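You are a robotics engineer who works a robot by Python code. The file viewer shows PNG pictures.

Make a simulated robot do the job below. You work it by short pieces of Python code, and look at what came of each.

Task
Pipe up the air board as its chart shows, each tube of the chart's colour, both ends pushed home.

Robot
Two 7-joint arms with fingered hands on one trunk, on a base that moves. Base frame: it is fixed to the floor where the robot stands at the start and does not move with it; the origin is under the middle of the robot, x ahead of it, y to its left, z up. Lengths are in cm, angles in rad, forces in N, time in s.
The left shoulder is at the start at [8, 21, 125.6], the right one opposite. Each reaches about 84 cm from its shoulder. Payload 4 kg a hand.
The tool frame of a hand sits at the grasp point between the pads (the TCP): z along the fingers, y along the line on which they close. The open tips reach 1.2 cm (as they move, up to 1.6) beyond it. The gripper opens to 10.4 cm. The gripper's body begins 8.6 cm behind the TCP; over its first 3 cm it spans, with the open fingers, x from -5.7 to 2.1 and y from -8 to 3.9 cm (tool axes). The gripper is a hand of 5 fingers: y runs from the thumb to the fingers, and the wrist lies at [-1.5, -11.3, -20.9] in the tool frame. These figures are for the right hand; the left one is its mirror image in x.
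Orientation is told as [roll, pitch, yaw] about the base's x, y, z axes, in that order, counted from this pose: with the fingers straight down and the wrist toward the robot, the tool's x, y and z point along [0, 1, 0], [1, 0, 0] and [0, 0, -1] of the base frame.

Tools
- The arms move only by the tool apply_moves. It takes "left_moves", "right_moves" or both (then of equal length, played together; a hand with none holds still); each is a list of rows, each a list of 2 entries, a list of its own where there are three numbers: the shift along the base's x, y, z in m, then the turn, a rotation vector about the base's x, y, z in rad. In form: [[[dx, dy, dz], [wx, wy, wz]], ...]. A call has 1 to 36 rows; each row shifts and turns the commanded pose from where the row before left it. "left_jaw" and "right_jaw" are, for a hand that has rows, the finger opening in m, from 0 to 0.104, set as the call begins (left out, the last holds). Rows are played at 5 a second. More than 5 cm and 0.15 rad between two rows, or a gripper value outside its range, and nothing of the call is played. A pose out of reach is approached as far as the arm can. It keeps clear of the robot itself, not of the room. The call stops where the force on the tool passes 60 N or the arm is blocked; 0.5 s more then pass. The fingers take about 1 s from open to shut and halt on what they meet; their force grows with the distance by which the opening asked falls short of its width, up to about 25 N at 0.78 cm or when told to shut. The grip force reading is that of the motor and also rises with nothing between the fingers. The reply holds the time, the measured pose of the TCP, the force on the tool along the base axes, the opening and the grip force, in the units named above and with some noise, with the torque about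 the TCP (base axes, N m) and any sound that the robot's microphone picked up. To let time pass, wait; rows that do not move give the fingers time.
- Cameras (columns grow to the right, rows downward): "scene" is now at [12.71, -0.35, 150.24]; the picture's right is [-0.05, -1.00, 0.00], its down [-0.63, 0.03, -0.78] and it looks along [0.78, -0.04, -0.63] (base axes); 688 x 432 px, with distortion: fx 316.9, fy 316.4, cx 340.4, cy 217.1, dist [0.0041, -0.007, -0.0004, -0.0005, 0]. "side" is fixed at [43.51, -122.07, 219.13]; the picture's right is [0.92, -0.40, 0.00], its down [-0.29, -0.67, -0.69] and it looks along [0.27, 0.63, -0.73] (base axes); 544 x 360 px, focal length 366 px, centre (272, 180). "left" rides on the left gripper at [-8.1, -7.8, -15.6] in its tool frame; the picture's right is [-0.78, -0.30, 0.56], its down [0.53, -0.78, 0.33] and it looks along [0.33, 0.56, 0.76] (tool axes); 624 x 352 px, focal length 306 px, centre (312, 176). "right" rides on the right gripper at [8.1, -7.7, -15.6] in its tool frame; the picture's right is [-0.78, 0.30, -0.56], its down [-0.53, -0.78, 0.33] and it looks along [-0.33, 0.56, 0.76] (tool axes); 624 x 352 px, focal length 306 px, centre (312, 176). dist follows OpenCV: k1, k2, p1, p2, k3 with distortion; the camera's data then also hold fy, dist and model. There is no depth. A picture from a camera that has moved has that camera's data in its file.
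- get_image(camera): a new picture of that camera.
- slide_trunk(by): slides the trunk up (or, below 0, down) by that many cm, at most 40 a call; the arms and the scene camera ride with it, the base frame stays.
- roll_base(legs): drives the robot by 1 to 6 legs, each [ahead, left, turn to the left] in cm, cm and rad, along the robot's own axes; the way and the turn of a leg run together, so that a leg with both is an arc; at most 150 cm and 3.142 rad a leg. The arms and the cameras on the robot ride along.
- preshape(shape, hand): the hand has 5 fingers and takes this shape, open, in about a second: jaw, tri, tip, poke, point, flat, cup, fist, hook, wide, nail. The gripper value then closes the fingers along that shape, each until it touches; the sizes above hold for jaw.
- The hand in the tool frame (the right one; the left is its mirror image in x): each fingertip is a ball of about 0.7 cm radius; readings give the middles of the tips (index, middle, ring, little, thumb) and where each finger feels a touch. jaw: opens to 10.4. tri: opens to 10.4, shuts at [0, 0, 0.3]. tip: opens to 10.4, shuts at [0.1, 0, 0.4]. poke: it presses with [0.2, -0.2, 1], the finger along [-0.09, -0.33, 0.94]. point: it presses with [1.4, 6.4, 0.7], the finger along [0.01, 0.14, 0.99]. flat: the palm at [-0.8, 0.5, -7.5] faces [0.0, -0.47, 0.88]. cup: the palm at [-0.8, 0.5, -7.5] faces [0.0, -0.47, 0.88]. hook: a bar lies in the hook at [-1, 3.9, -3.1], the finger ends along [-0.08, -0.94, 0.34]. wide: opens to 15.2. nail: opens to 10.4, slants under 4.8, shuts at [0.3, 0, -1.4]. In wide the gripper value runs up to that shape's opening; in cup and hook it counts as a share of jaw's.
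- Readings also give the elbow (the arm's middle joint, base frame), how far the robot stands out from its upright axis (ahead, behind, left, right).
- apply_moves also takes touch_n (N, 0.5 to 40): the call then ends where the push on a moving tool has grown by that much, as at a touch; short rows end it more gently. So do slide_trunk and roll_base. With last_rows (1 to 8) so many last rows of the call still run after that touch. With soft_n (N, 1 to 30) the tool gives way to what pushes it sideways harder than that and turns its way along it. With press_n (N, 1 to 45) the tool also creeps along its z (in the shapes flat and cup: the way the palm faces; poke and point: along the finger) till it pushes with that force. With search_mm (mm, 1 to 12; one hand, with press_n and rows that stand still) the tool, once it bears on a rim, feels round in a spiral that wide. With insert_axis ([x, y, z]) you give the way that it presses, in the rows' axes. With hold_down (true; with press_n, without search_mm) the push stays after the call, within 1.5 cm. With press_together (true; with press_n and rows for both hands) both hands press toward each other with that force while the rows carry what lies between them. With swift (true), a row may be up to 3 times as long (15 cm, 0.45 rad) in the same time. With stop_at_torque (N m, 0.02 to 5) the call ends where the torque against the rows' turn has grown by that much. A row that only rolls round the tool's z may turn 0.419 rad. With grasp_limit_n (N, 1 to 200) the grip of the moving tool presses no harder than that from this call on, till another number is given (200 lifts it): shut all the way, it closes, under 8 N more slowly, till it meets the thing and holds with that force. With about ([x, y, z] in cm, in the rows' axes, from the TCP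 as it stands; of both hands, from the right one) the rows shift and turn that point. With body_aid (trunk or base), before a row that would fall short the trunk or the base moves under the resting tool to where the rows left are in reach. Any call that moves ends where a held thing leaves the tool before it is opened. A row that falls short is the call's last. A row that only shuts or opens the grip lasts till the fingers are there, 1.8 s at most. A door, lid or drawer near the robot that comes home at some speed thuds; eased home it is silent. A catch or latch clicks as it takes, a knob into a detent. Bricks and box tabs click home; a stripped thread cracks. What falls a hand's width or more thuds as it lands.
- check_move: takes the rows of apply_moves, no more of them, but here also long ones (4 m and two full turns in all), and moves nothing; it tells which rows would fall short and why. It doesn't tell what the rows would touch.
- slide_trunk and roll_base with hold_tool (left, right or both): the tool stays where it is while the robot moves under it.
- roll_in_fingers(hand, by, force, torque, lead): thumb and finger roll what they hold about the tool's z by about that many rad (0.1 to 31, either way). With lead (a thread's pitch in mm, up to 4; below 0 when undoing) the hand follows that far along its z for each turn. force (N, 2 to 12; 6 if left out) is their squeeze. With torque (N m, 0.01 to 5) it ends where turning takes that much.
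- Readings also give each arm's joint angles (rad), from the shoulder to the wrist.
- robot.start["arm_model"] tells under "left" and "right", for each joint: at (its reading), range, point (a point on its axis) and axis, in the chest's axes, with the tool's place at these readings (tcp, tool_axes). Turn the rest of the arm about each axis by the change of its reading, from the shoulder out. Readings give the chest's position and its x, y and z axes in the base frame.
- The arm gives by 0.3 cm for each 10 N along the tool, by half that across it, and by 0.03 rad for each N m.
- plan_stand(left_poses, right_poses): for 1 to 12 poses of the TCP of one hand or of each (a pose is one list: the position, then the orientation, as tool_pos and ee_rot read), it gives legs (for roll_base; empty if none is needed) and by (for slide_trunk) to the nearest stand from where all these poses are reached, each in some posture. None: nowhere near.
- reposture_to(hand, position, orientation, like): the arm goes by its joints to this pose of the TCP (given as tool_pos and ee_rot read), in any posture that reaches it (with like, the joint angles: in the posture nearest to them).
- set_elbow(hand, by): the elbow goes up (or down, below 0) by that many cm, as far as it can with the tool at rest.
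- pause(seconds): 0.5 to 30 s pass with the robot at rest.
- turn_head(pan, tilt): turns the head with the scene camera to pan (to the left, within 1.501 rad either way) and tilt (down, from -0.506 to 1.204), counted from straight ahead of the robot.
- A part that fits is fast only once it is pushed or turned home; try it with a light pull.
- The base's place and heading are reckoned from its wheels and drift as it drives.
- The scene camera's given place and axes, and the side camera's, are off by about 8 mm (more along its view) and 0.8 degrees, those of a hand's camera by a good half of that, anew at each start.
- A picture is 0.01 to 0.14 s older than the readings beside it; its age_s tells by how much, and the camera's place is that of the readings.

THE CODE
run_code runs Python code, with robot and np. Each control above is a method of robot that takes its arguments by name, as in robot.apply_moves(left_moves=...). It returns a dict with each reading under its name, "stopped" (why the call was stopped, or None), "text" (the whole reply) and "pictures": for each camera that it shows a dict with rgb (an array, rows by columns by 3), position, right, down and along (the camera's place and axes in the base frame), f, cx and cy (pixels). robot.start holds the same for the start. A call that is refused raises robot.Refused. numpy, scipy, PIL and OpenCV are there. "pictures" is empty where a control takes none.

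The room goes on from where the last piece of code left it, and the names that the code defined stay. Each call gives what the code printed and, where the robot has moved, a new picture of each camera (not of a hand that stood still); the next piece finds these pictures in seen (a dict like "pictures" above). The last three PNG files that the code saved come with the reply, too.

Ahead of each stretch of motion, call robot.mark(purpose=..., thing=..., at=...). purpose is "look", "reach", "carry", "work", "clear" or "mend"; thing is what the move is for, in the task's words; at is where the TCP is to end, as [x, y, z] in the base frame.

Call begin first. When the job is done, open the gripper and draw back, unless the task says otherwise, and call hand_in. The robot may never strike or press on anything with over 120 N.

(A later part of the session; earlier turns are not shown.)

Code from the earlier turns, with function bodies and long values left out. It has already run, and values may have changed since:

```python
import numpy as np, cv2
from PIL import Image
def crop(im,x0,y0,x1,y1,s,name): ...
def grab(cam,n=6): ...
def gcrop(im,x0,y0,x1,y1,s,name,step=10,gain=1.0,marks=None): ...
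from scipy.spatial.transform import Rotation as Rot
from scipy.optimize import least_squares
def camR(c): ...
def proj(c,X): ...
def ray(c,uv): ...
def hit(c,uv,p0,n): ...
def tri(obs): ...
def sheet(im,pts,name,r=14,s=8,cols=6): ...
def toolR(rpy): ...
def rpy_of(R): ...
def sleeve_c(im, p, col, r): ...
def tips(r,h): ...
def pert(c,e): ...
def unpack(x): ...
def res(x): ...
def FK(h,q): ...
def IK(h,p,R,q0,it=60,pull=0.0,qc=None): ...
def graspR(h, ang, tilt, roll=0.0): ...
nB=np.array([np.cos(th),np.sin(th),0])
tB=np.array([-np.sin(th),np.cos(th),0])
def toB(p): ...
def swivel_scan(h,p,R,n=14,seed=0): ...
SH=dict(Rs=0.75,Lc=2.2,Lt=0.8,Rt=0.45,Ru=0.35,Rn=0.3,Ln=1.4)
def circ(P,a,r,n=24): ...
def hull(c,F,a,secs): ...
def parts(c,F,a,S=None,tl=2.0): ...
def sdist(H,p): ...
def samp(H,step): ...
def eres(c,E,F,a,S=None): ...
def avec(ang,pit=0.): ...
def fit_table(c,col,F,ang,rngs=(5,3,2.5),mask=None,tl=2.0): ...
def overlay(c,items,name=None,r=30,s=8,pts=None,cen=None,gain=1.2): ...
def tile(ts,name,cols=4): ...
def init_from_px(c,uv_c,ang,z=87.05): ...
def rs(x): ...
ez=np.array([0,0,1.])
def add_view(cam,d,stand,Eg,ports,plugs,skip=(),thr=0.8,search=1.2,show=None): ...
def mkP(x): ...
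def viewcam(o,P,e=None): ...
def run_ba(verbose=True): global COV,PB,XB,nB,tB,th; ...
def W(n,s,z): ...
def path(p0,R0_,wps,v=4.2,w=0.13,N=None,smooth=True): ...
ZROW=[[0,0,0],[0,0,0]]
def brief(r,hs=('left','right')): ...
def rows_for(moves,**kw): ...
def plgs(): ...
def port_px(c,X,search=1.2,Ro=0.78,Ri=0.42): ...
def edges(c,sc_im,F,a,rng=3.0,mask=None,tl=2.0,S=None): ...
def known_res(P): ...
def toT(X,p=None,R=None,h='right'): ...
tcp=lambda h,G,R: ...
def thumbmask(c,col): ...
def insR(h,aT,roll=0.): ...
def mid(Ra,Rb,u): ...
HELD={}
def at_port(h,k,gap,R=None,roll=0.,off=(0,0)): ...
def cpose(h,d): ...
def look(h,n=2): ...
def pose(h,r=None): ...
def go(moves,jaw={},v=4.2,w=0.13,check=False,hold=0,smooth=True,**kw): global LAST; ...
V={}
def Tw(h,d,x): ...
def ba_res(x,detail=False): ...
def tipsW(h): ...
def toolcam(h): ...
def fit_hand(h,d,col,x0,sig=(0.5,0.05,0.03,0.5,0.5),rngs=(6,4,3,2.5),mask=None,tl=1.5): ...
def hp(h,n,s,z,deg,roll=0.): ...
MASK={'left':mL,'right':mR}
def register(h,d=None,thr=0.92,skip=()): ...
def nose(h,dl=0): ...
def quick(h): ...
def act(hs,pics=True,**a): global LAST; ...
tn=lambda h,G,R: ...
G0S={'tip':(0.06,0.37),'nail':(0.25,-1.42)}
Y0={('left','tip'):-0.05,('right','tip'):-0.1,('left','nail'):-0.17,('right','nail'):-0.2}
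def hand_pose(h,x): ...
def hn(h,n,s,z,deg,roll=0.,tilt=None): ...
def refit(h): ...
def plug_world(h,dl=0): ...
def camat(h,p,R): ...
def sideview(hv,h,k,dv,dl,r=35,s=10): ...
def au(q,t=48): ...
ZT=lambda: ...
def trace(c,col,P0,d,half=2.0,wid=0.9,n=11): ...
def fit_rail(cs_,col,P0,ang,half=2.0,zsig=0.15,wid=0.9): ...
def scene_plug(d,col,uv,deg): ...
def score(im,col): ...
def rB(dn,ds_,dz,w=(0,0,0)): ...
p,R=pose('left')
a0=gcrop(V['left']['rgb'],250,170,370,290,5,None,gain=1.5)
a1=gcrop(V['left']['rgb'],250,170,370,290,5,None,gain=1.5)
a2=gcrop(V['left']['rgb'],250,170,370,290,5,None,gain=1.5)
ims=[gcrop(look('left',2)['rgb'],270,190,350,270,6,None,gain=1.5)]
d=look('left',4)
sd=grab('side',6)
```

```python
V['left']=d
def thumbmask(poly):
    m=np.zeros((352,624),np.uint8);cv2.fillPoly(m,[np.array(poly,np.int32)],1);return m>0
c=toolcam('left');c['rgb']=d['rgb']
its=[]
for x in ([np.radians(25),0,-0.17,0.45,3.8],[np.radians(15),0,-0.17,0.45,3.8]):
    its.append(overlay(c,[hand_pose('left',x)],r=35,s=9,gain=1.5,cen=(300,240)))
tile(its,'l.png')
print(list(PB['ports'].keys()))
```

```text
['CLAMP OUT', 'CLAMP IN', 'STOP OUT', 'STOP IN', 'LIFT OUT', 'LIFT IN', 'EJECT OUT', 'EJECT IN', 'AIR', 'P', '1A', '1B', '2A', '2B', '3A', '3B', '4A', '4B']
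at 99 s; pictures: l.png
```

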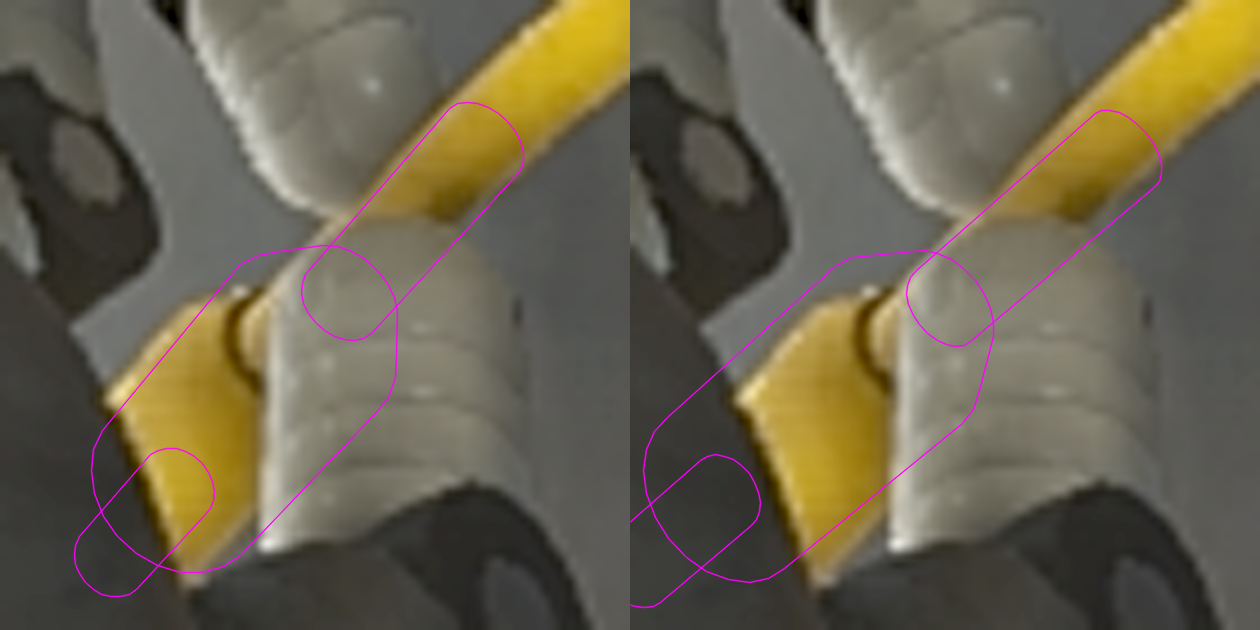

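```python
mN=thumbmask([(292.5,268),(292,243),(296,235),(301,227),(315,226),(323,238),(324,260),(335,270),(330,300),(284,300),(285,268)])|thumbmask([(268,232),(274,241),(279,251),(283,260),(287,268),(287,300),(240,300),(240,232)])
MASK['left']=mN
x,sd_,im=fit_hand('left',d,'Y',[np.radians(22),0,-0.17,0.45,4.5],sig=(0.5,0.08,0.05,0.3,0.6),mask=mN,tl=2.0,rngs=(4,3,2.5))
print(np.degrees(x[:2]),x[2:],np.degrees(sd_[:2]),sd_[2:]);Image.fromarray(im).save('l.png')
HELD['left']=dict(x=x[:5].copy(),col='Y');HELD['left']['F'],HELD['left']['a']=hand_pose('left',x)
print(toB(plug_world('left')[0]),toB(plug_world('left')[1]))
pI,RI=at_port('left','CLAMP OUT',2.0);print(toB(pI))
p,R=pose('left')
wp=[(p+ez*6+nB*0.5-tB*1,mid(R,RI,0.1)),(W(79,13,102),mid(R,RI,0.55)),(pI,RI)]
go({'left':wp},check=True,v=3)
```

```text
[22.339 -0.313] [-0.166  0.354  4.382 -0.179] [4.298 3.067] [0.05  0.078 0.262 0.19 ]
[76.813 22.662 88.863] [0.157 0.986 0.049]
[ 83.824   5.247 106.61 ]
13 rows: every row is in reach
at 99 s; pictures: scene, side, l.png
```

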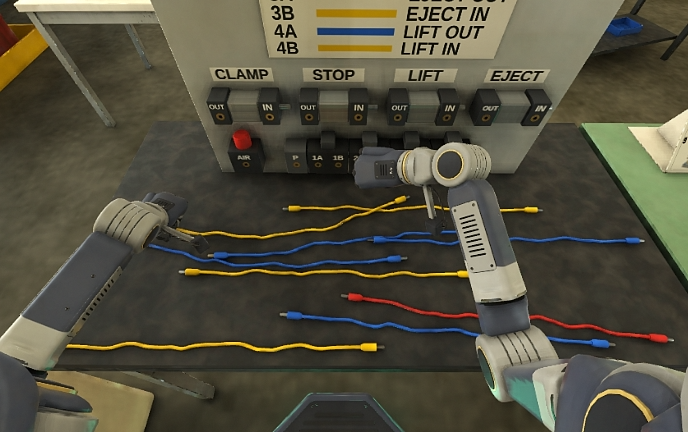

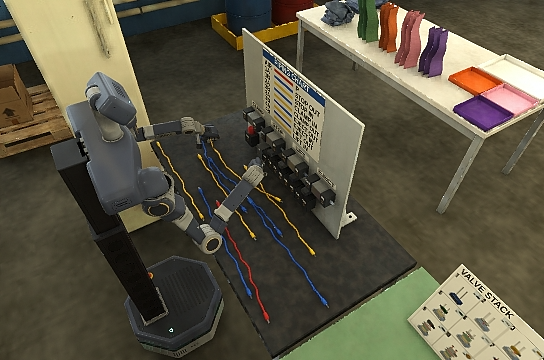

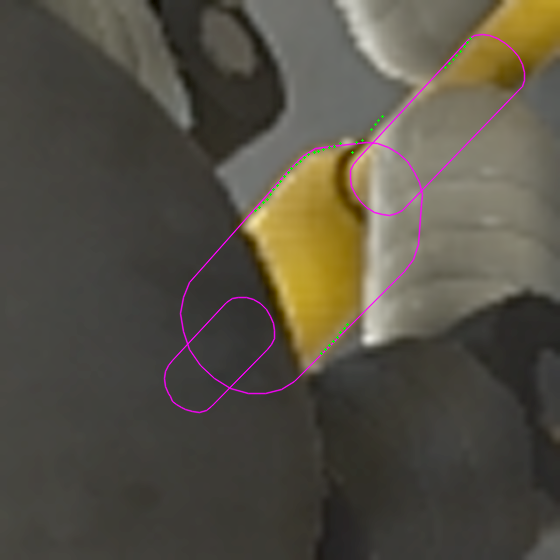

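```python
robot.mark(purpose='carry',thing='yellow tube to CLAMP OUT',at=pI.round(1).tolist())
r=go({'left':wp},v=2.5,w=0.1)
quick('right')
Image.fromarray(cv2.resize(V['right']['rgb'],None,fx=2,fy=2,interpolation=cv2.INTER_CUBIC)).save('r.png')
gcrop(V['left']['rgb'],230,170,370,300,7,'l.png',gain=1.4)
```

```text
t=103.3 stopped=None
 left B[ 83.939   5.153 106.69 ] rpy[0.388, 0.0, -1.436] F_B[-0.2 -0.2 -1.2] tq[0.0, -0.03, 0.05] open 0.02 grip 3.0 tips [[-0.41, 0.72, -1.28], [-0.26, -0.97, -1.53]] q[0.935, 1.34, -1.213, 1.316, 1.775, -1.323, -1.408] elbB[ 50.  27. 118.]
  left joints allow a turn about the tool's z of: [1.92, -2.793]
at 103 s; pictures: scene, left, side, r.png, l.png
```

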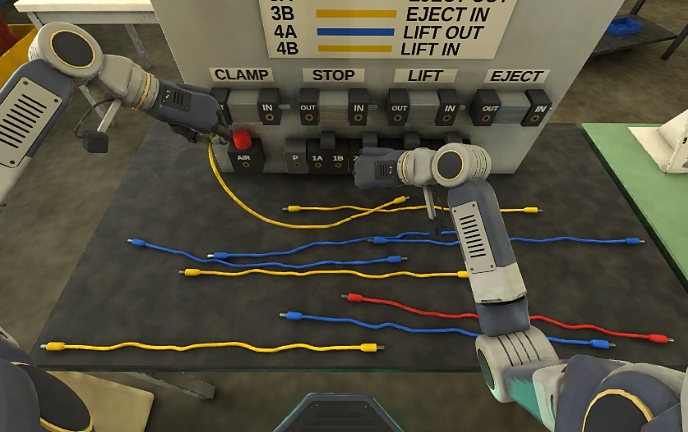

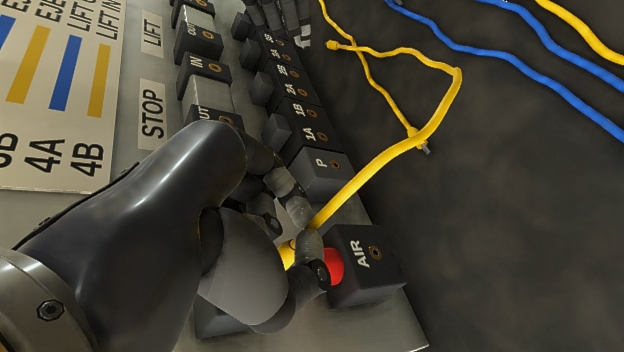

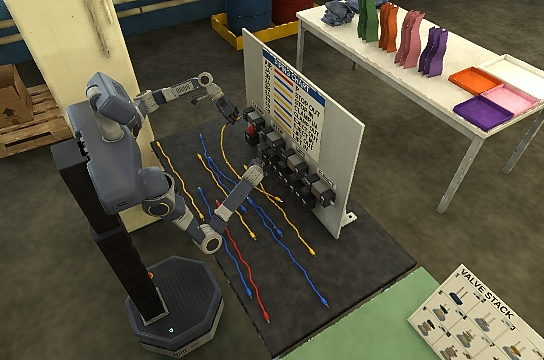

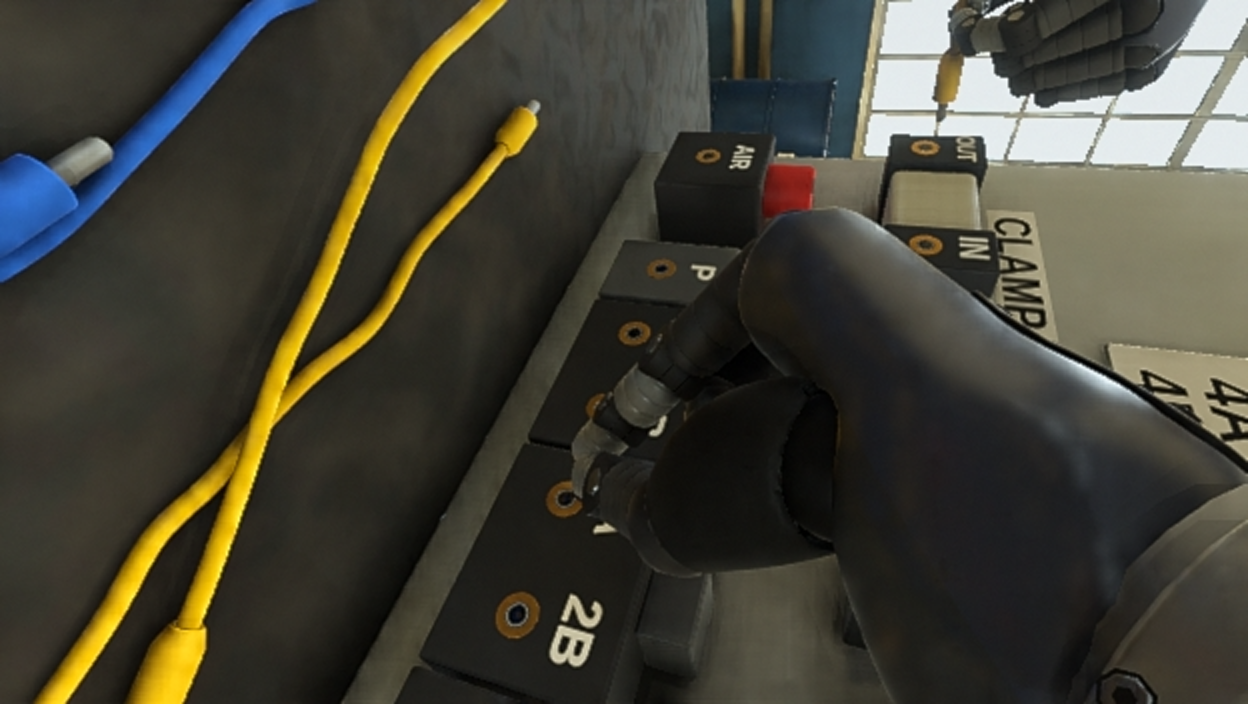

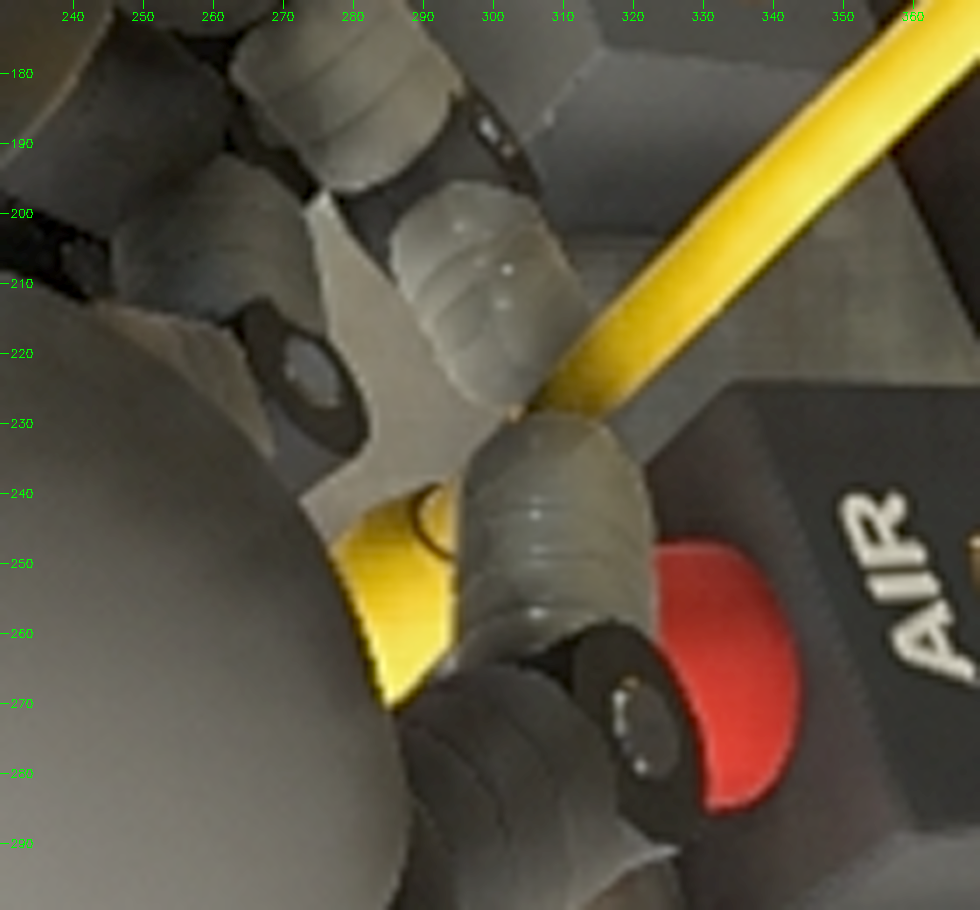

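```python
V['left']=look('left',3);V['right']=look('right',6);V['scene']=grab('scene',4)
dl_,obl=register('left');dr_,obr=register('right')
def camw(h,dv): 
    c=pert(V[h],PB['E'][h]);c['position']=c['position']+dv;return c
def fit_world(cams,col,F,a,G=None,sigG=0.15,rngs=(4,3,2.5),tl=1.2,masks={},sig_a=0.15):
    a0=a/np.linalg.norm(a);e1=np.cross(a0,[0,0,1.]);e1/=np.linalg.norm(e1);e2=np.cross(e1,a0)
    def ap(x): 
        v=a0+e1*x[3]+e2*x[4];return F+x[:3],v/np.linalg.norm(v)
    x=np.zeros(5+len(cams));S={k:score(c['rgb'],col) for k,c in cams.items()}
    for rg in rngs:
        E={k:edges(c,S[k],*ap(x),rg,masks.get(k),tl) for k,c in cams.items()}
        def res(x):
            F_,a_=ap(x);o=[x[:3]/1.0,x[3:5]/sig_a,(x[5:]+0.15)/0.2]
            for i,(k,c) in enumerate(cams.items()):
                if len(E[k]):
                    e=E[k];w=np.r_[np.ones((e[:,2]==0).sum()),0.4*np.ones((e[:,2]==1).sum())]
                    o.append(w*(eres(c,e,F_,a_)-x[5+i])/0.4/2.5)
            if G is not None:
                q=G-F_;o.append((q-a_*(q@a_))/sigG)
            return np.concatenate(o)
        so=least_squares(res,x,loss='soft_l1',f_scale=0.5);x=so.x
    C=np.linalg.pinv(so.jac.T@so.jac);F_,a_=ap(x)
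    J=np.zeros((3,len(x)));J[:,:3]=np.eye(3);J[:,3]=e1*SH['Ln'];J[:,4]=e2*SH['Ln'];Bm=np.array([nB,tB,ez])
    sdn=np.sqrt(np.diag(Bm@J@C@J.T@Bm.T))
    return F_,a_,E,sdn,np.degrees(np.sqrt(np.diag(C))[3:5]),x[5:]
cams={'left':camw('left',dl_),'right':camw('right',dr_)}
F0,a0=plug_world('left',dl_)
p,R=pose('left');G=p+dl_+R@hand_pose('left',np.r_[HELD['left']['x'][:4],0])[0]
F1,a1,E,sdn,sda,eb=fit_world(cams,'Y',F0,a0,G,masks={'left':mN})
P0=PB['ports']['CLAMP OUT']
print('nose-port',toB(F1+a1*1.4-P0),'axis',toB(a1),sdn,sda,eb,'pinch behind',(F1-G)@a1,R.T@a1)
ims=[overlay(cams[k],[(F1,a1)],r=35,s=10,pts=np.vstack([E[k][:,:2],proj(cams[k],np.vstack([circ(P0,nB,0.83),P0]))]),gain=1.4) for k in cams];tile(ims,'l.png')
```

```text
register ['AIR'] delta B [-0.113 -0.019 -0.075] rms px 0.04
register ['CLAMP IN', 'P', '1A', '2B'] delta B [ 0.017  0.042 -0.036] rms px 0.13
nose-port [-1.745  0.282  0.547] axis [0.997 0.038 0.073] [0.048 0.144 0.068] [2.574 1.339] [-0.058 -1.088] pinch behind 4.587890565803815 [ 0.949 -0.043  0.313]
at 103 s; pictures: l.png
```

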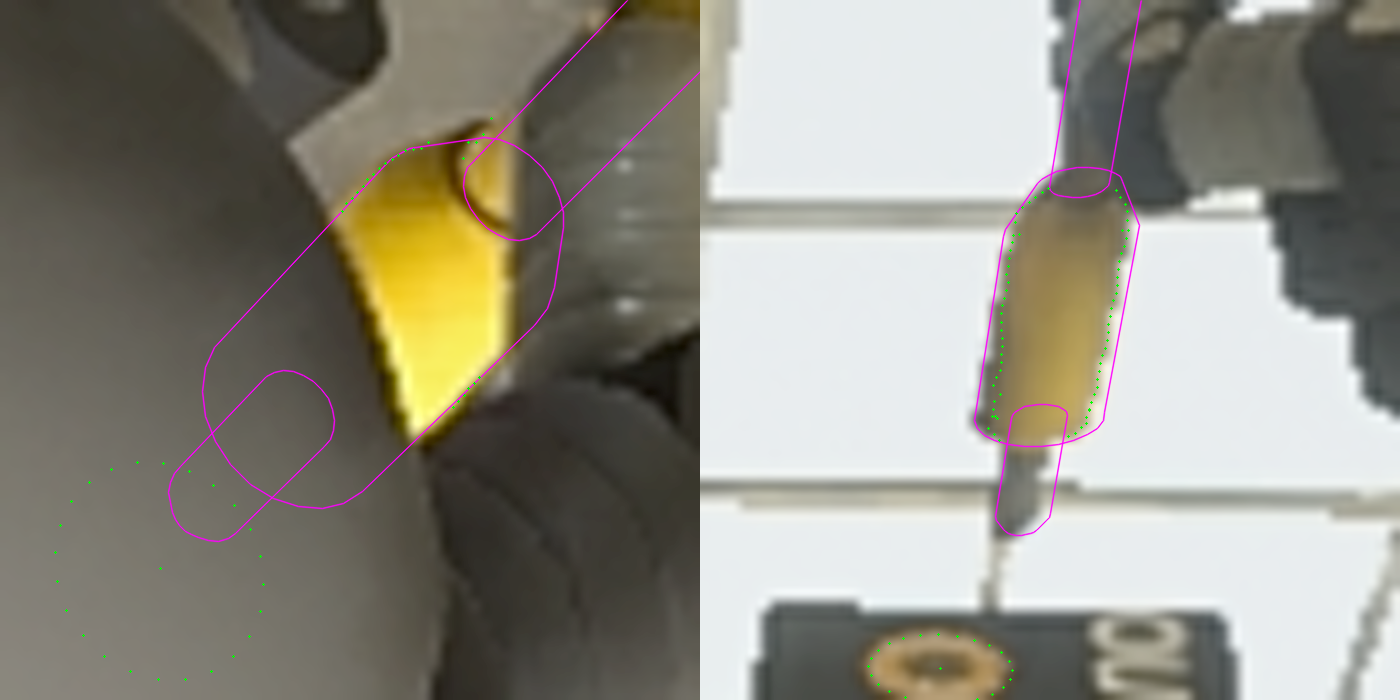

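```python
def aligned(h,F,a,k,gap,off=(0,0),fr=1.0):
    p,R=pose(h);ax=np.cross(a,nB);Q=Rot.from_rotvec(ax/np.linalg.norm(ax)*np.arcsin(np.linalg.norm(ax))*fr).as_matrix()
    N=F+a*SH['Ln'];Nt=PB['ports'][k]-nB*gap+tB*off[0]+ez*off[1]
    return Nt+Q@(p-N),Q@R
def sethand(h,F,a):
    p,R=pose(h);HELD[h]['F']=R.T@(F-p);HELD[h]['a']=R.T@a
sethand('left',F1,a1)
pA,RA=aligned('left',F1,a1,'CLAMP OUT',0.45,off=(0,0.04))
robot.mark(purpose='carry',thing='yellow tube to CLAMP OUT',at=pA.round(1).tolist())
r=go({'left':[(pA,RA)]},v=1.0,w=0.05)
def measure(h,k,hv,col,show=True,extra=()):
    V[h]=look(h,2);V[hv]=look(hv,4)
    dh,_=register(h);dv,_=register(hv)
    cams={h:camw(h,dh),hv:camw(hv,dv)}
    p,R=pose(h);G=p+dh+R@hand_pose(h,np.r_[HELD[h]['x'][:4],0])[0]
    F,a,E,sdn,sda,eb=fit_world(cams,col,*plug_world(h),G,masks={h:MASK[h]})
    P0=PB['ports'][k]
    print('nose-port',toB(F+a*1.4-P0),'axis',toB(a),'sd',sdn,sda,'edge',eb,'pinch behind %.2f'%((F-G)@a),'aT',R.T@a)
    if show: tile([overlay(cams[q],[(F,a)],r=35,s=10,pts=np.vstack([E[q][:,:2],proj(cams[q],np.vstack([circ(P0,nB,0.83),P0]))]),gain=1.4) for q in cams],'l.png')
    sethand(h,F,a);return F,a
F1,a1=measure('left','CLAMP OUT','right','Y')
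```

```text
t=104.2 stopped=None
 left B[ 85.205   5.177 106.62 ] rpy[0.319, -0.005, -1.476] F_B[-0.4  0.1  0. ] tq[-0.04, -0.03, 0.04] open 0.02 grip 2.6 tips [[-0.41, 0.72, -1.28], [-0.26, -0.97, -1.53]] q[0.846, 1.374, -1.203, 1.161, 1.82, -1.405, -1.463] elbB[ 52.  25. 119.]
  left joints allow a turn about the tool's z of: [1.745, -4.014]
register ['AIR'] delta B [-0.105 -0.006 -0.063] rms px 0.04
register ['CLAMP IN', 'P', '1A', '2B'] delta B [ 0.008  0.045 -0.029] rms px 0.14
nose-port [-0.415  0.267  0.022] axis [ 0.998  0.065 -0.004] sd [0.041 0.144 0.061] [2.488 1.174] edge [-0.155 -1.253] pinch behind 4.59 aT [ 0.943 -0.109  0.316]
at 104 s; pictures: scene, left, side, l.png
```

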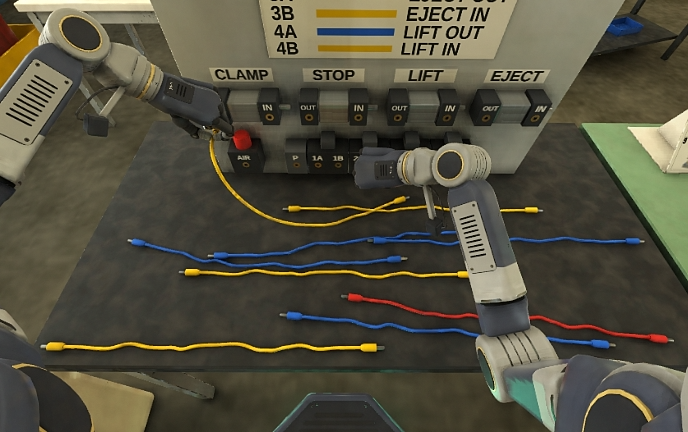

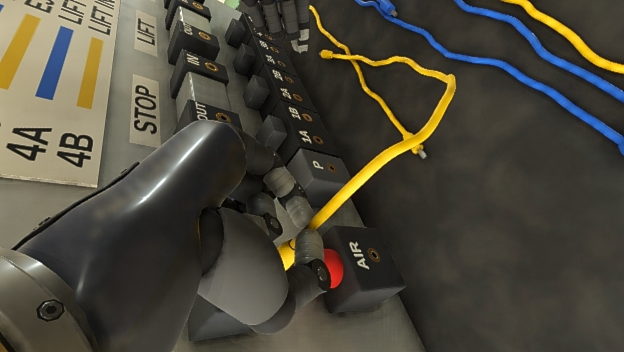

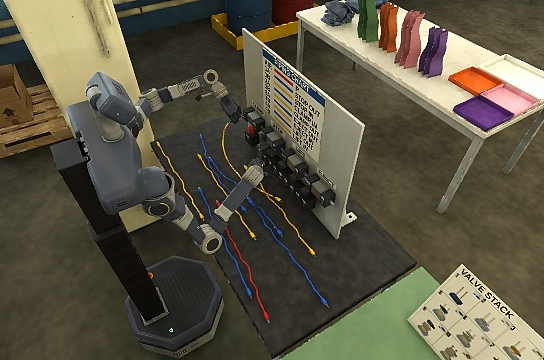

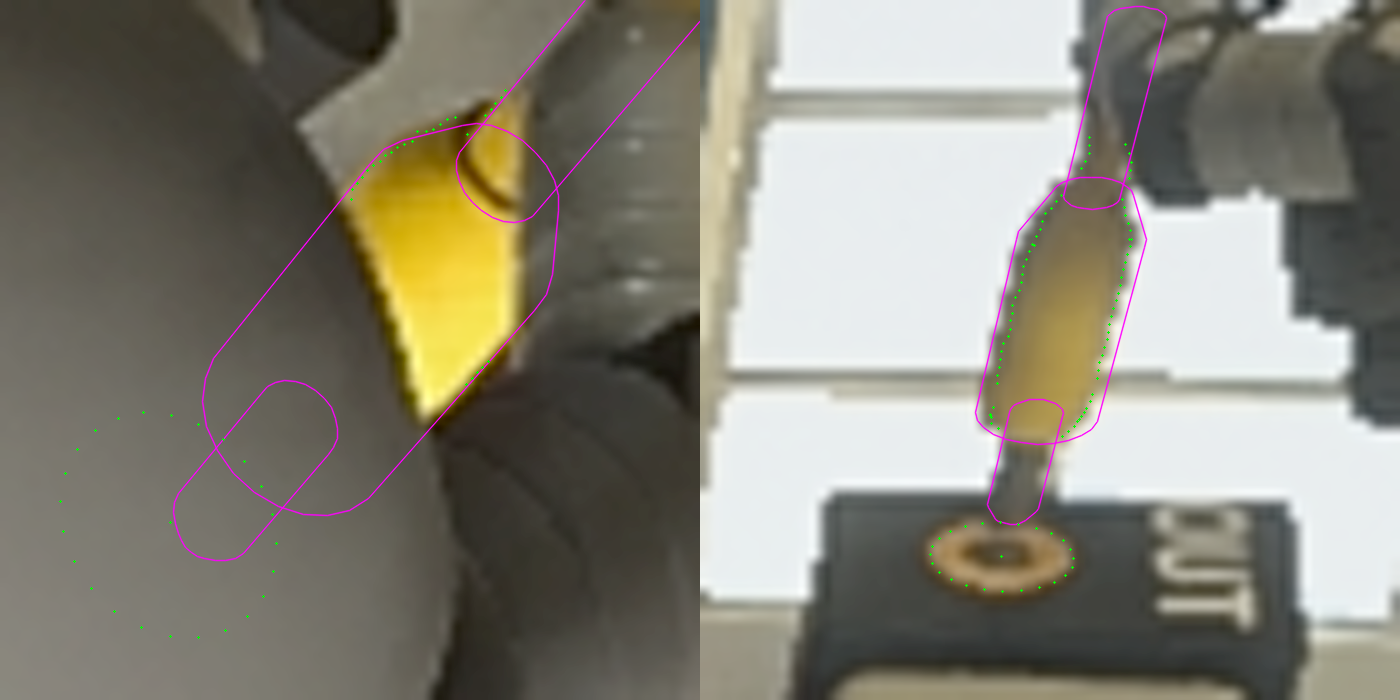

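```python
V['scene']=grab('scene',8)
cs=pert(V['scene'],PB['E']['scene'])
# register scene
ob={}
for k,X in PB['ports'].items():
    try:
        uv,q=port_px(cs,X,0.6)
        if q>0.9: print(k,(uv-proj(cs,X)[0]).round(2),round(q,2))
    except Exception as e: pass
a_=overlay(cs,[(F1,a1)],r=22,s=16,pts=proj(cs,np.vstack([circ(P0,nB,0.83),P0])),gain=1.5)
b_=overlay(cs,[],r=22,s=16,cen=proj(cs,F1-a1*0.8)[0],gain=1.5)
tile([a_,b_],'s.png')
```

```text
CLAMP IN [ 0.13 -0.1 ] 0.97
STOP OUT [0.18 0.03] 0.96
STOP IN [ 0.06 -0.04] 0.97
LIFT OUT [0.12 0.  ] 0.96
LIFT IN [0.04 0.03] 0.96
EJECT OUT [-0.07  0.09] 0.96
EJECT IN [0.07 0.04] 0.95
AIR [ 0.02 -0.2 ] 0.93
P [ 0.1  -0.05] 0.9
1A [ 0.22 -0.01] 0.91
1B [ 0.25 -0.11] 0.91
at 104 s; pictures: s.png
```

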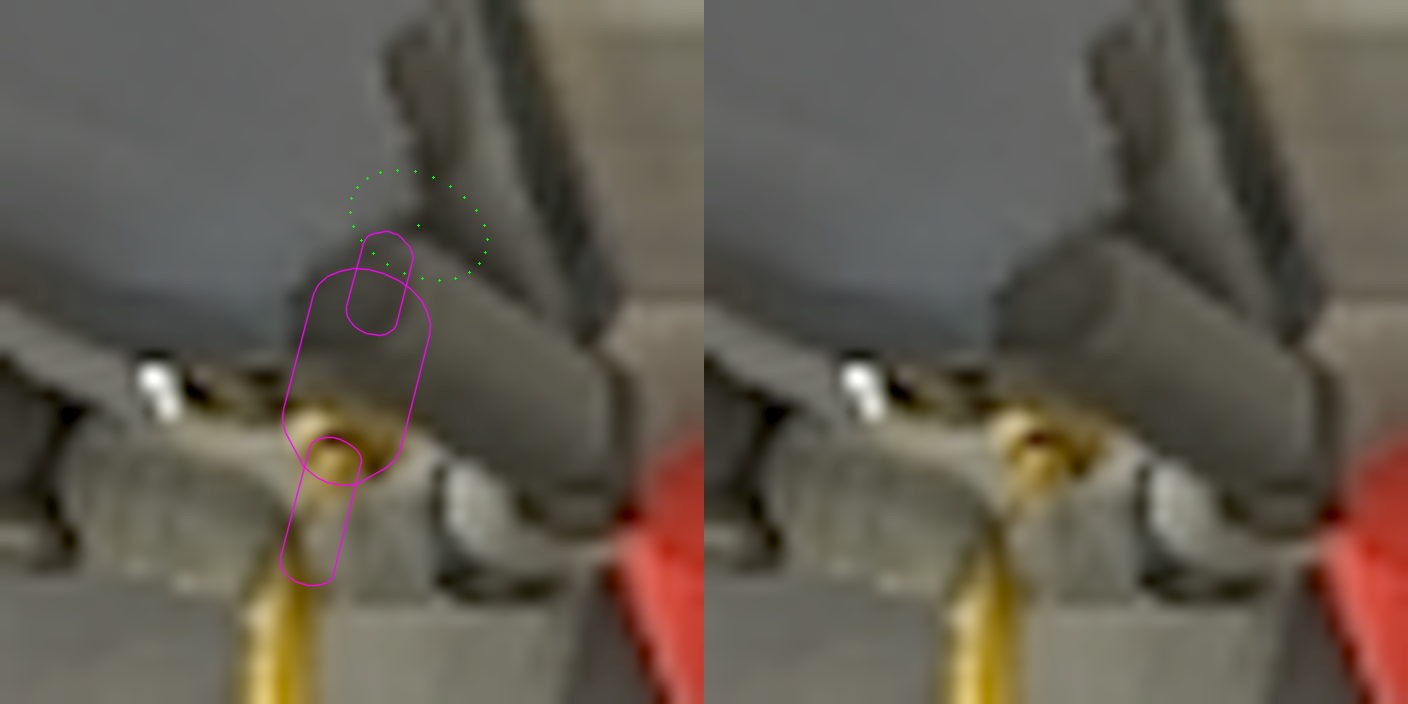

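```python
pA,RA=aligned('left',F1,a1,'CLAMP OUT',0.3,off=(0.05,0.0),fr=0.6)
robot.mark(purpose='work',thing='yellow tube into CLAMP OUT',at=(pA+nB*1.1).round(1).tolist())
rows=path(*pose('left'),[(pA,RA)],v=0.5,w=0.03)+[rB(0.22,0,0)]*5
r=act(['left'],left_moves=rows,touch_n=2.0)
F1,a1=measure('left','CLAMP OUT','right','Y')
```

```text
t=106.6 stopped=stopped in row 8 (left hand): the force on the tool changed by as much as was asked; the commanded pose now lies on the row's line, as far along as the tool got
 left B[ 86.018   5.286 106.49 ] rpy[0.319, -0.003, -1.513] F_B[-1.9 -0.2 -1.4] tq[0.03, -0.05, 0.01] open 0.03 grip 4.4 tips [[-0.41, 0.72, -1.28], [-0.31, -1.01, -1.56]] q[0.81, 1.388, -1.206, 1.086, 1.847, -1.426, -1.531] elbB[ 54.  25. 120.]
  left joints allow a turn about the tool's z of: [1.571, -4.014]
  stopped in row 8 (left hand): the force on the tool changed by as much as was asked; the commanded pose now lies on the row's line, as far along as the tool got
register ['AIR'] delta B [-0.091  0.017 -0.062] rms px 0.04
register ['CLAMP IN', 'P', '1A', '2B'] delta B [ 0.015  0.046 -0.029] rms px 0.14
nose-port [ 0.397  0.051 -0.002] axis [ 1.     0.007 -0.015] sd [0.044 0.133 0.059] [2.334 1.158] edge [-0.168 -0.984] pinch behind 4.50 aT [ 0.942 -0.09   0.325]
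at 107 s; pictures: scene, left, side, l.png
```

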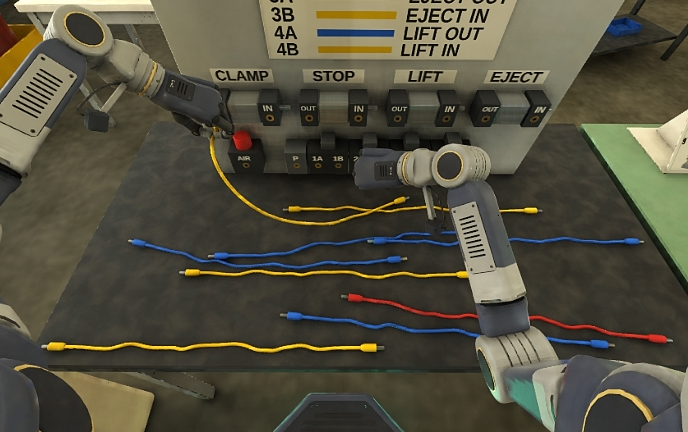

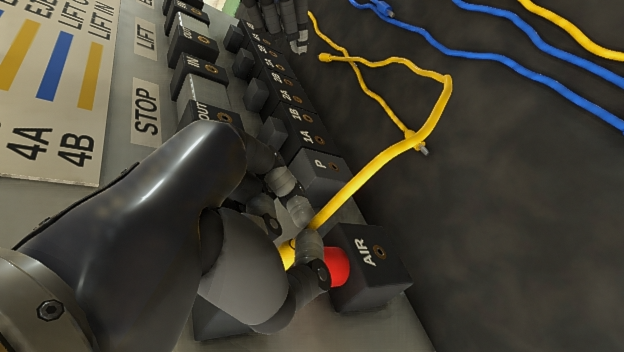

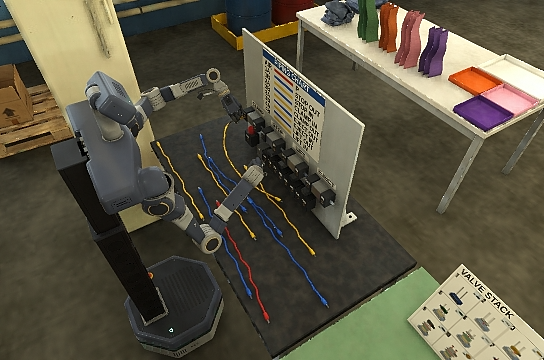

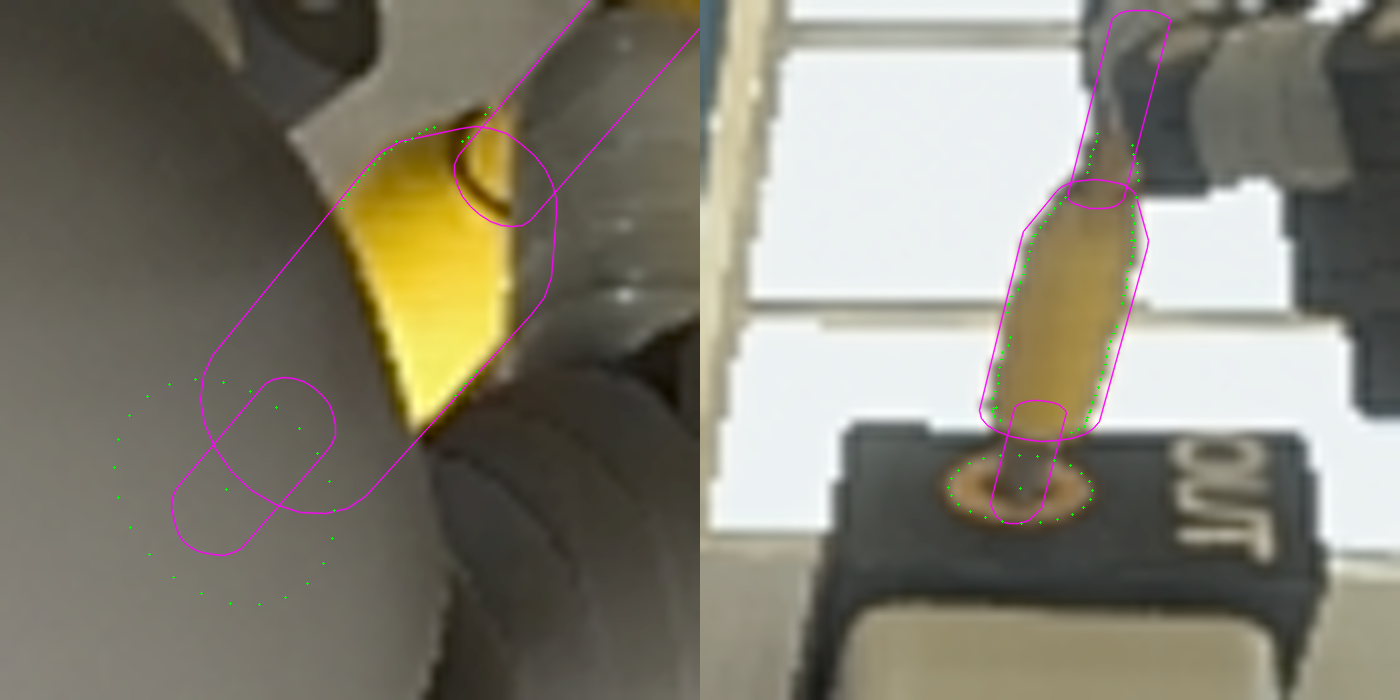

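```python
p,R=pose('left')
robot.mark(purpose='work',thing='yellow tube into CLAMP OUT',at=(p+nB*1.0).round(1).tolist())
r=act(['left'],left_moves=[rB(0.2,0,0)]*3+[ZROW]*2,touch_n=5.0)
F1,a1=measure('left','CLAMP OUT','right','Y')
```

```text
t=107.7 stopped=None
 left B[ 86.476   5.242 106.59 ] rpy[0.317, -0.007, -1.515] F_B[-3.2 -0.8 -1.4] tq[-0.02, -0.08, 0.02] open 0.04 grip 6.9 tips [[-0.54, 0.6, -1.27], [-0.31, -1.01, -1.56]] q[0.792, 1.391, -1.203, 1.056, 1.845, -1.428, -1.545] elbB[ 54.  24. 120.]
  left_mean force: [-3.19, -0.29, -0.02]
  right_mean force: [-0.15, -0.52, 0.21]
  left joints allow a turn about the tool's z of: [1.571, -4.189]
register ['STOP OUT', 'AIR'] delta B [-0.241  0.019 -0.046] rms px 0.03
register ['CLAMP IN', 'P', '1A', '2B'] delta B [ 0.019  0.042 -0.035] rms px 0.13
nose-port [0.751 0.009 0.013] axis [1.    0.007 0.011] sd [0.054 0.139 0.064] [2.477 1.217] edge [-0.103 -1.079] pinch behind 4.42 aT [ 0.949 -0.087  0.302]
at 108 s; pictures: scene, left, side, l.png
```

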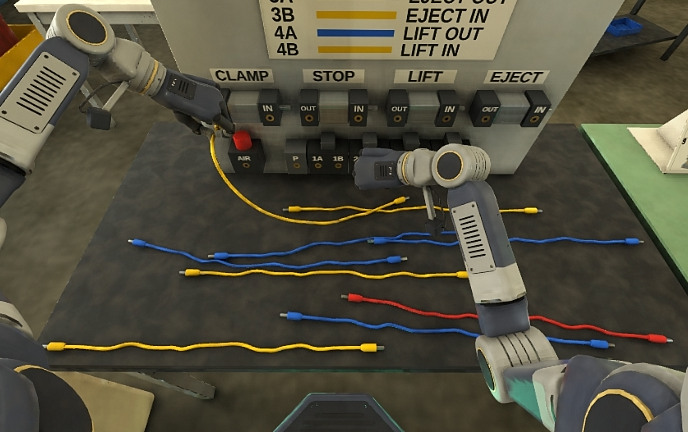

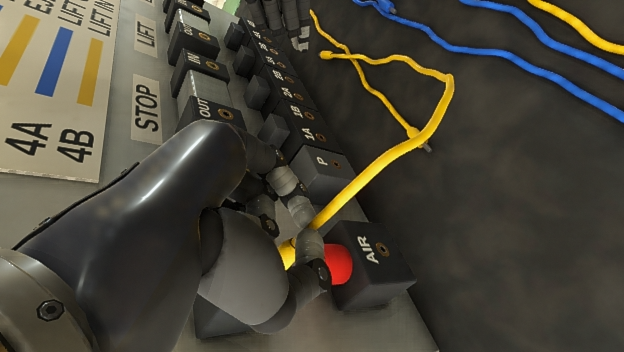

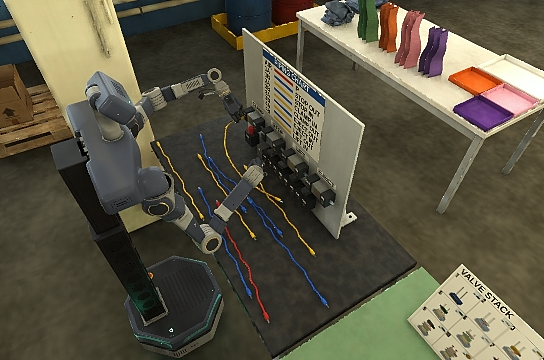

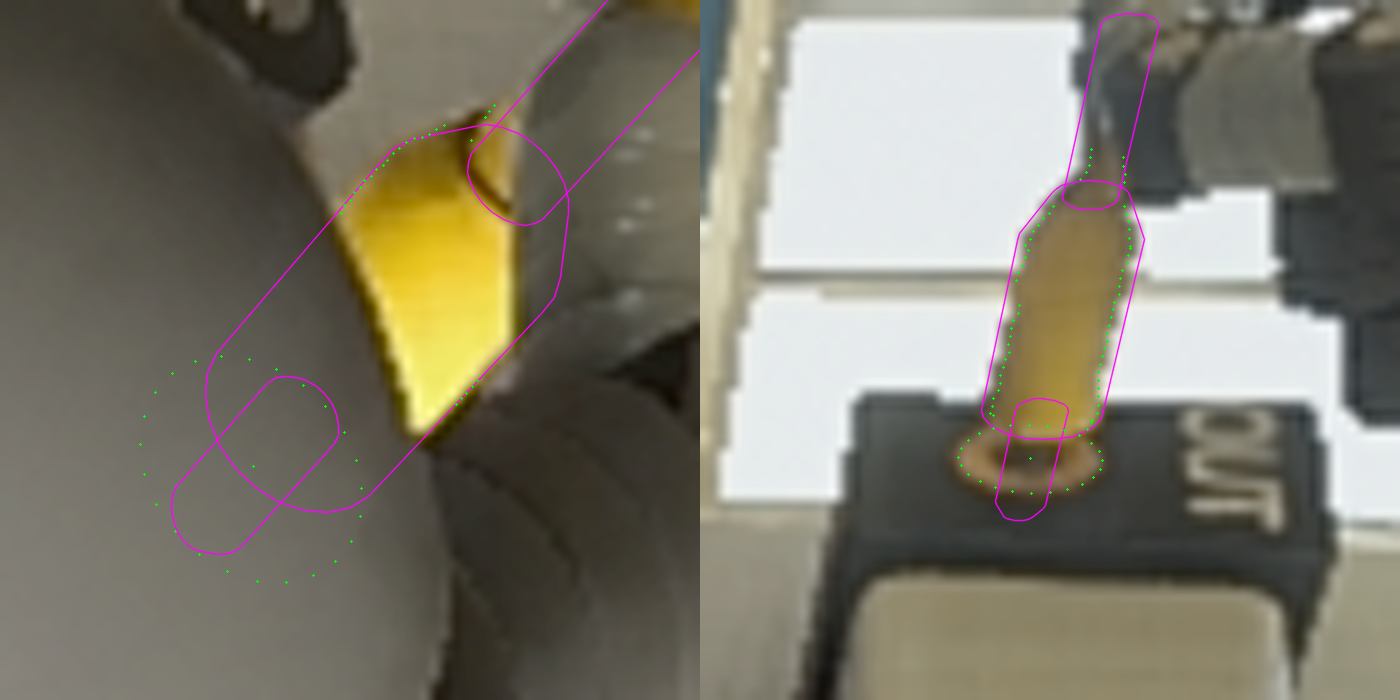

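```python
r=act(['left'],left_moves=[rB(0.2,0,0)]*4+[ZROW]*2,touch_n=8.0,grasp_limit_n=20)
F1,a1=measure('left','CLAMP OUT','right','Y')
```

```text
t=109.4 stopped=stopped in row 6 (left hand): the force on the tool changed by as much as was asked; the commanded pose now lies on the row's line, as far along as the tool got
 left B[ 86.886   5.214 106.55 ] rpy[0.317, -0.007, -1.515] F_B[-6.1  0.3 -0.2] tq[0.01, -0.09, 0.04] open 0.01 grip 19.6 tips [[-0.39, 0.6, -1.45], [-0.31, -0.95, -1.48]] q[0.777, 1.393, -1.197, 1.03, 1.843, -1.433, -1.555] elbB[ 54.  24. 120.]
  left_mean force: [-11.37, -0.82, -0.64]
  right_mean force: [0.15, 0.33, 0.9]
  left joints allow a turn about the tool's z of: [1.571, -4.189]
  stopped in row 6 (left hand): the force on the tool changed by as much as was asked; the commanded pose now lies on the row's line, as far along as the tool got
register ['STOP OUT', 'AIR'] delta B [-0.138 -0.045  0.034] rms px 0.05
register ['CLAMP IN', 'P', '1A', '2B'] delta B [ 0.014  0.046 -0.039] rms px 0.15
nose-port [0.963 0.029 0.057] axis [1.    0.024 0.007] sd [0.06  0.164 0.074] [3.04  1.374] edge [-0.041 -0.983] pinch behind 4.30 aT [ 0.947 -0.105  0.304]
at 109 s; pictures: scene, left, side, l.png
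```

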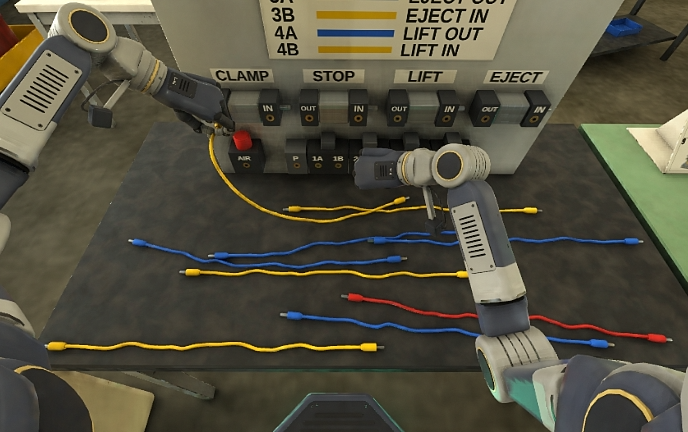

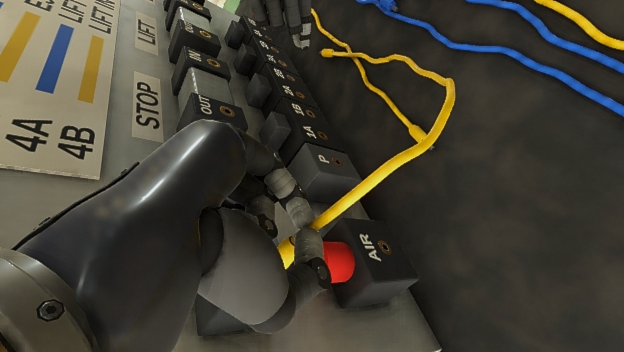

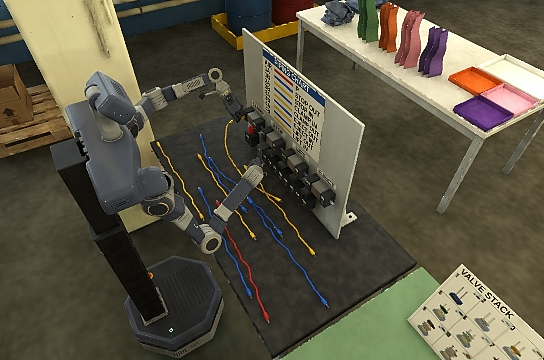

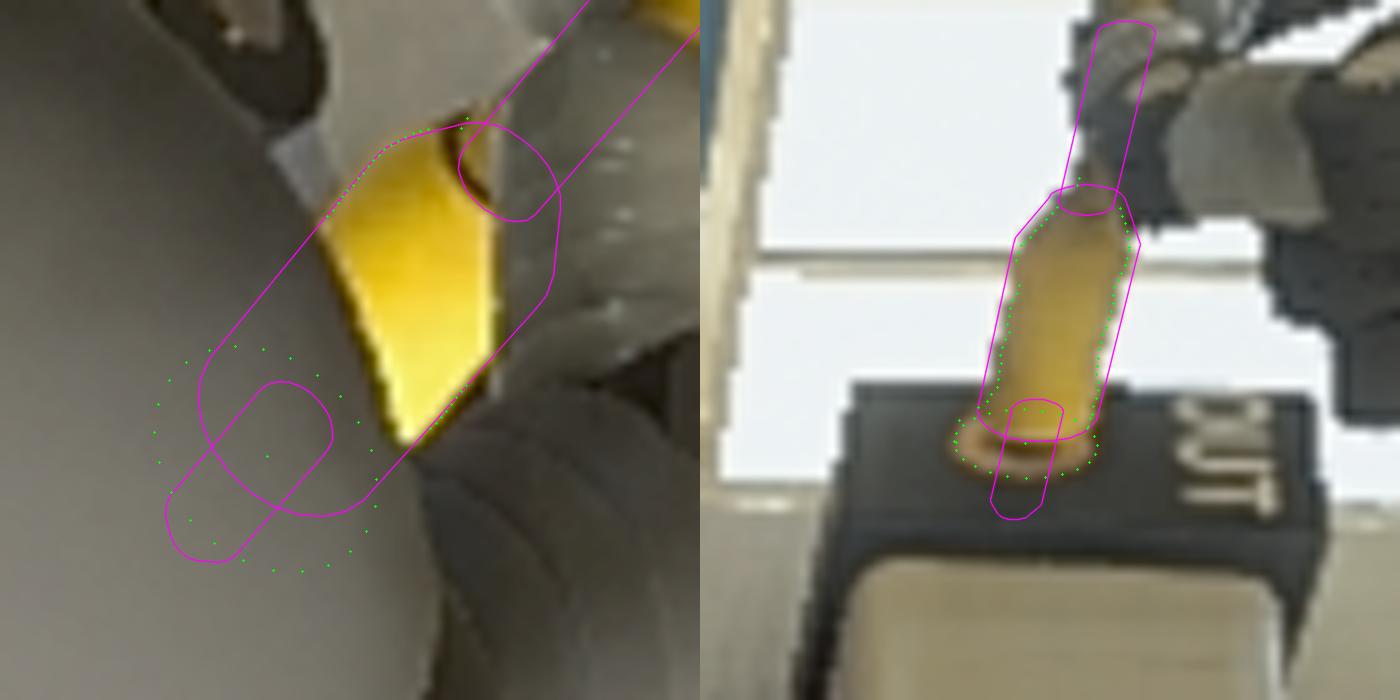

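```python
r=act(['left'],left_moves=[rB(0.2,0,0)]*4+[ZROW]*2,touch_n=15.0,grasp_limit_n=25)
print(r['text'][-400:])
F1,a1=measure('left','CLAMP OUT','right','Y')
gcrop(V['right']['rgb'],430,0,560,110,8,'r.png',gain=1.4)
```

```text
t=110.7 stopped=None
 left B[ 87.478   5.262 106.6  ] rpy[0.315, -0.007, -1.515] F_B[-11.1   0.9  -0.7] tq[0.01, -0.14, 0.05] open 0.02 grip 24.7 tips [[-0.31, 0.51, -1.42], [-0.31, -0.95, -1.48]] q[0.749, 1.398, -1.192, 0.979, 1.841, -1.44, -1.576] elbB[ 55.  24. 120.]
  left_mean force: [-12.06, -0.5, -0.53]
  right_mean force: [0.21, 0.0, 0.05]
  left joints allow a turn about the tool's z of: [1.571, -4.189]
  heard: snap
.642]
right_elbow: [51.78, -37.77, 98.23]
left joints allow a turn about the tool's z of: [1.571, -4.189]
trunk travel left (down, up): [-63.3, 20.7]
robot x, y, heading: [28.91, -15.09, 0.141]
stands out: [64.7, 27.0, 49.7, 31.4]
chest position: [28.95, -14.83, 125.88]
chest axes: [[0.9903, 0.139, -0.0002], [-0.139, 0.9903, -0.0011], [0.0001, 0.0011, 1.0]]
head pan, tilt: [0.0, 0.932]
heard: snap
register ['STOP OUT'] delta B [ 0.028  0.032 -0.037] rms px 0.02
register ['P', '1A', '2B'] delta B [-0.074  0.002  0.017] rms px 0.05
nose-port [1.626 0.083 0.097] axis [0.999 0.018 0.039] sd [0.05  0.199 0.09 ] [3.834 1.736] edge [ 0.113 -0.683] pinch behind 4.33 aT [ 0.957 -0.101  0.272]
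at 111 s; pictures: scene, left, side, l.png, r.png
```

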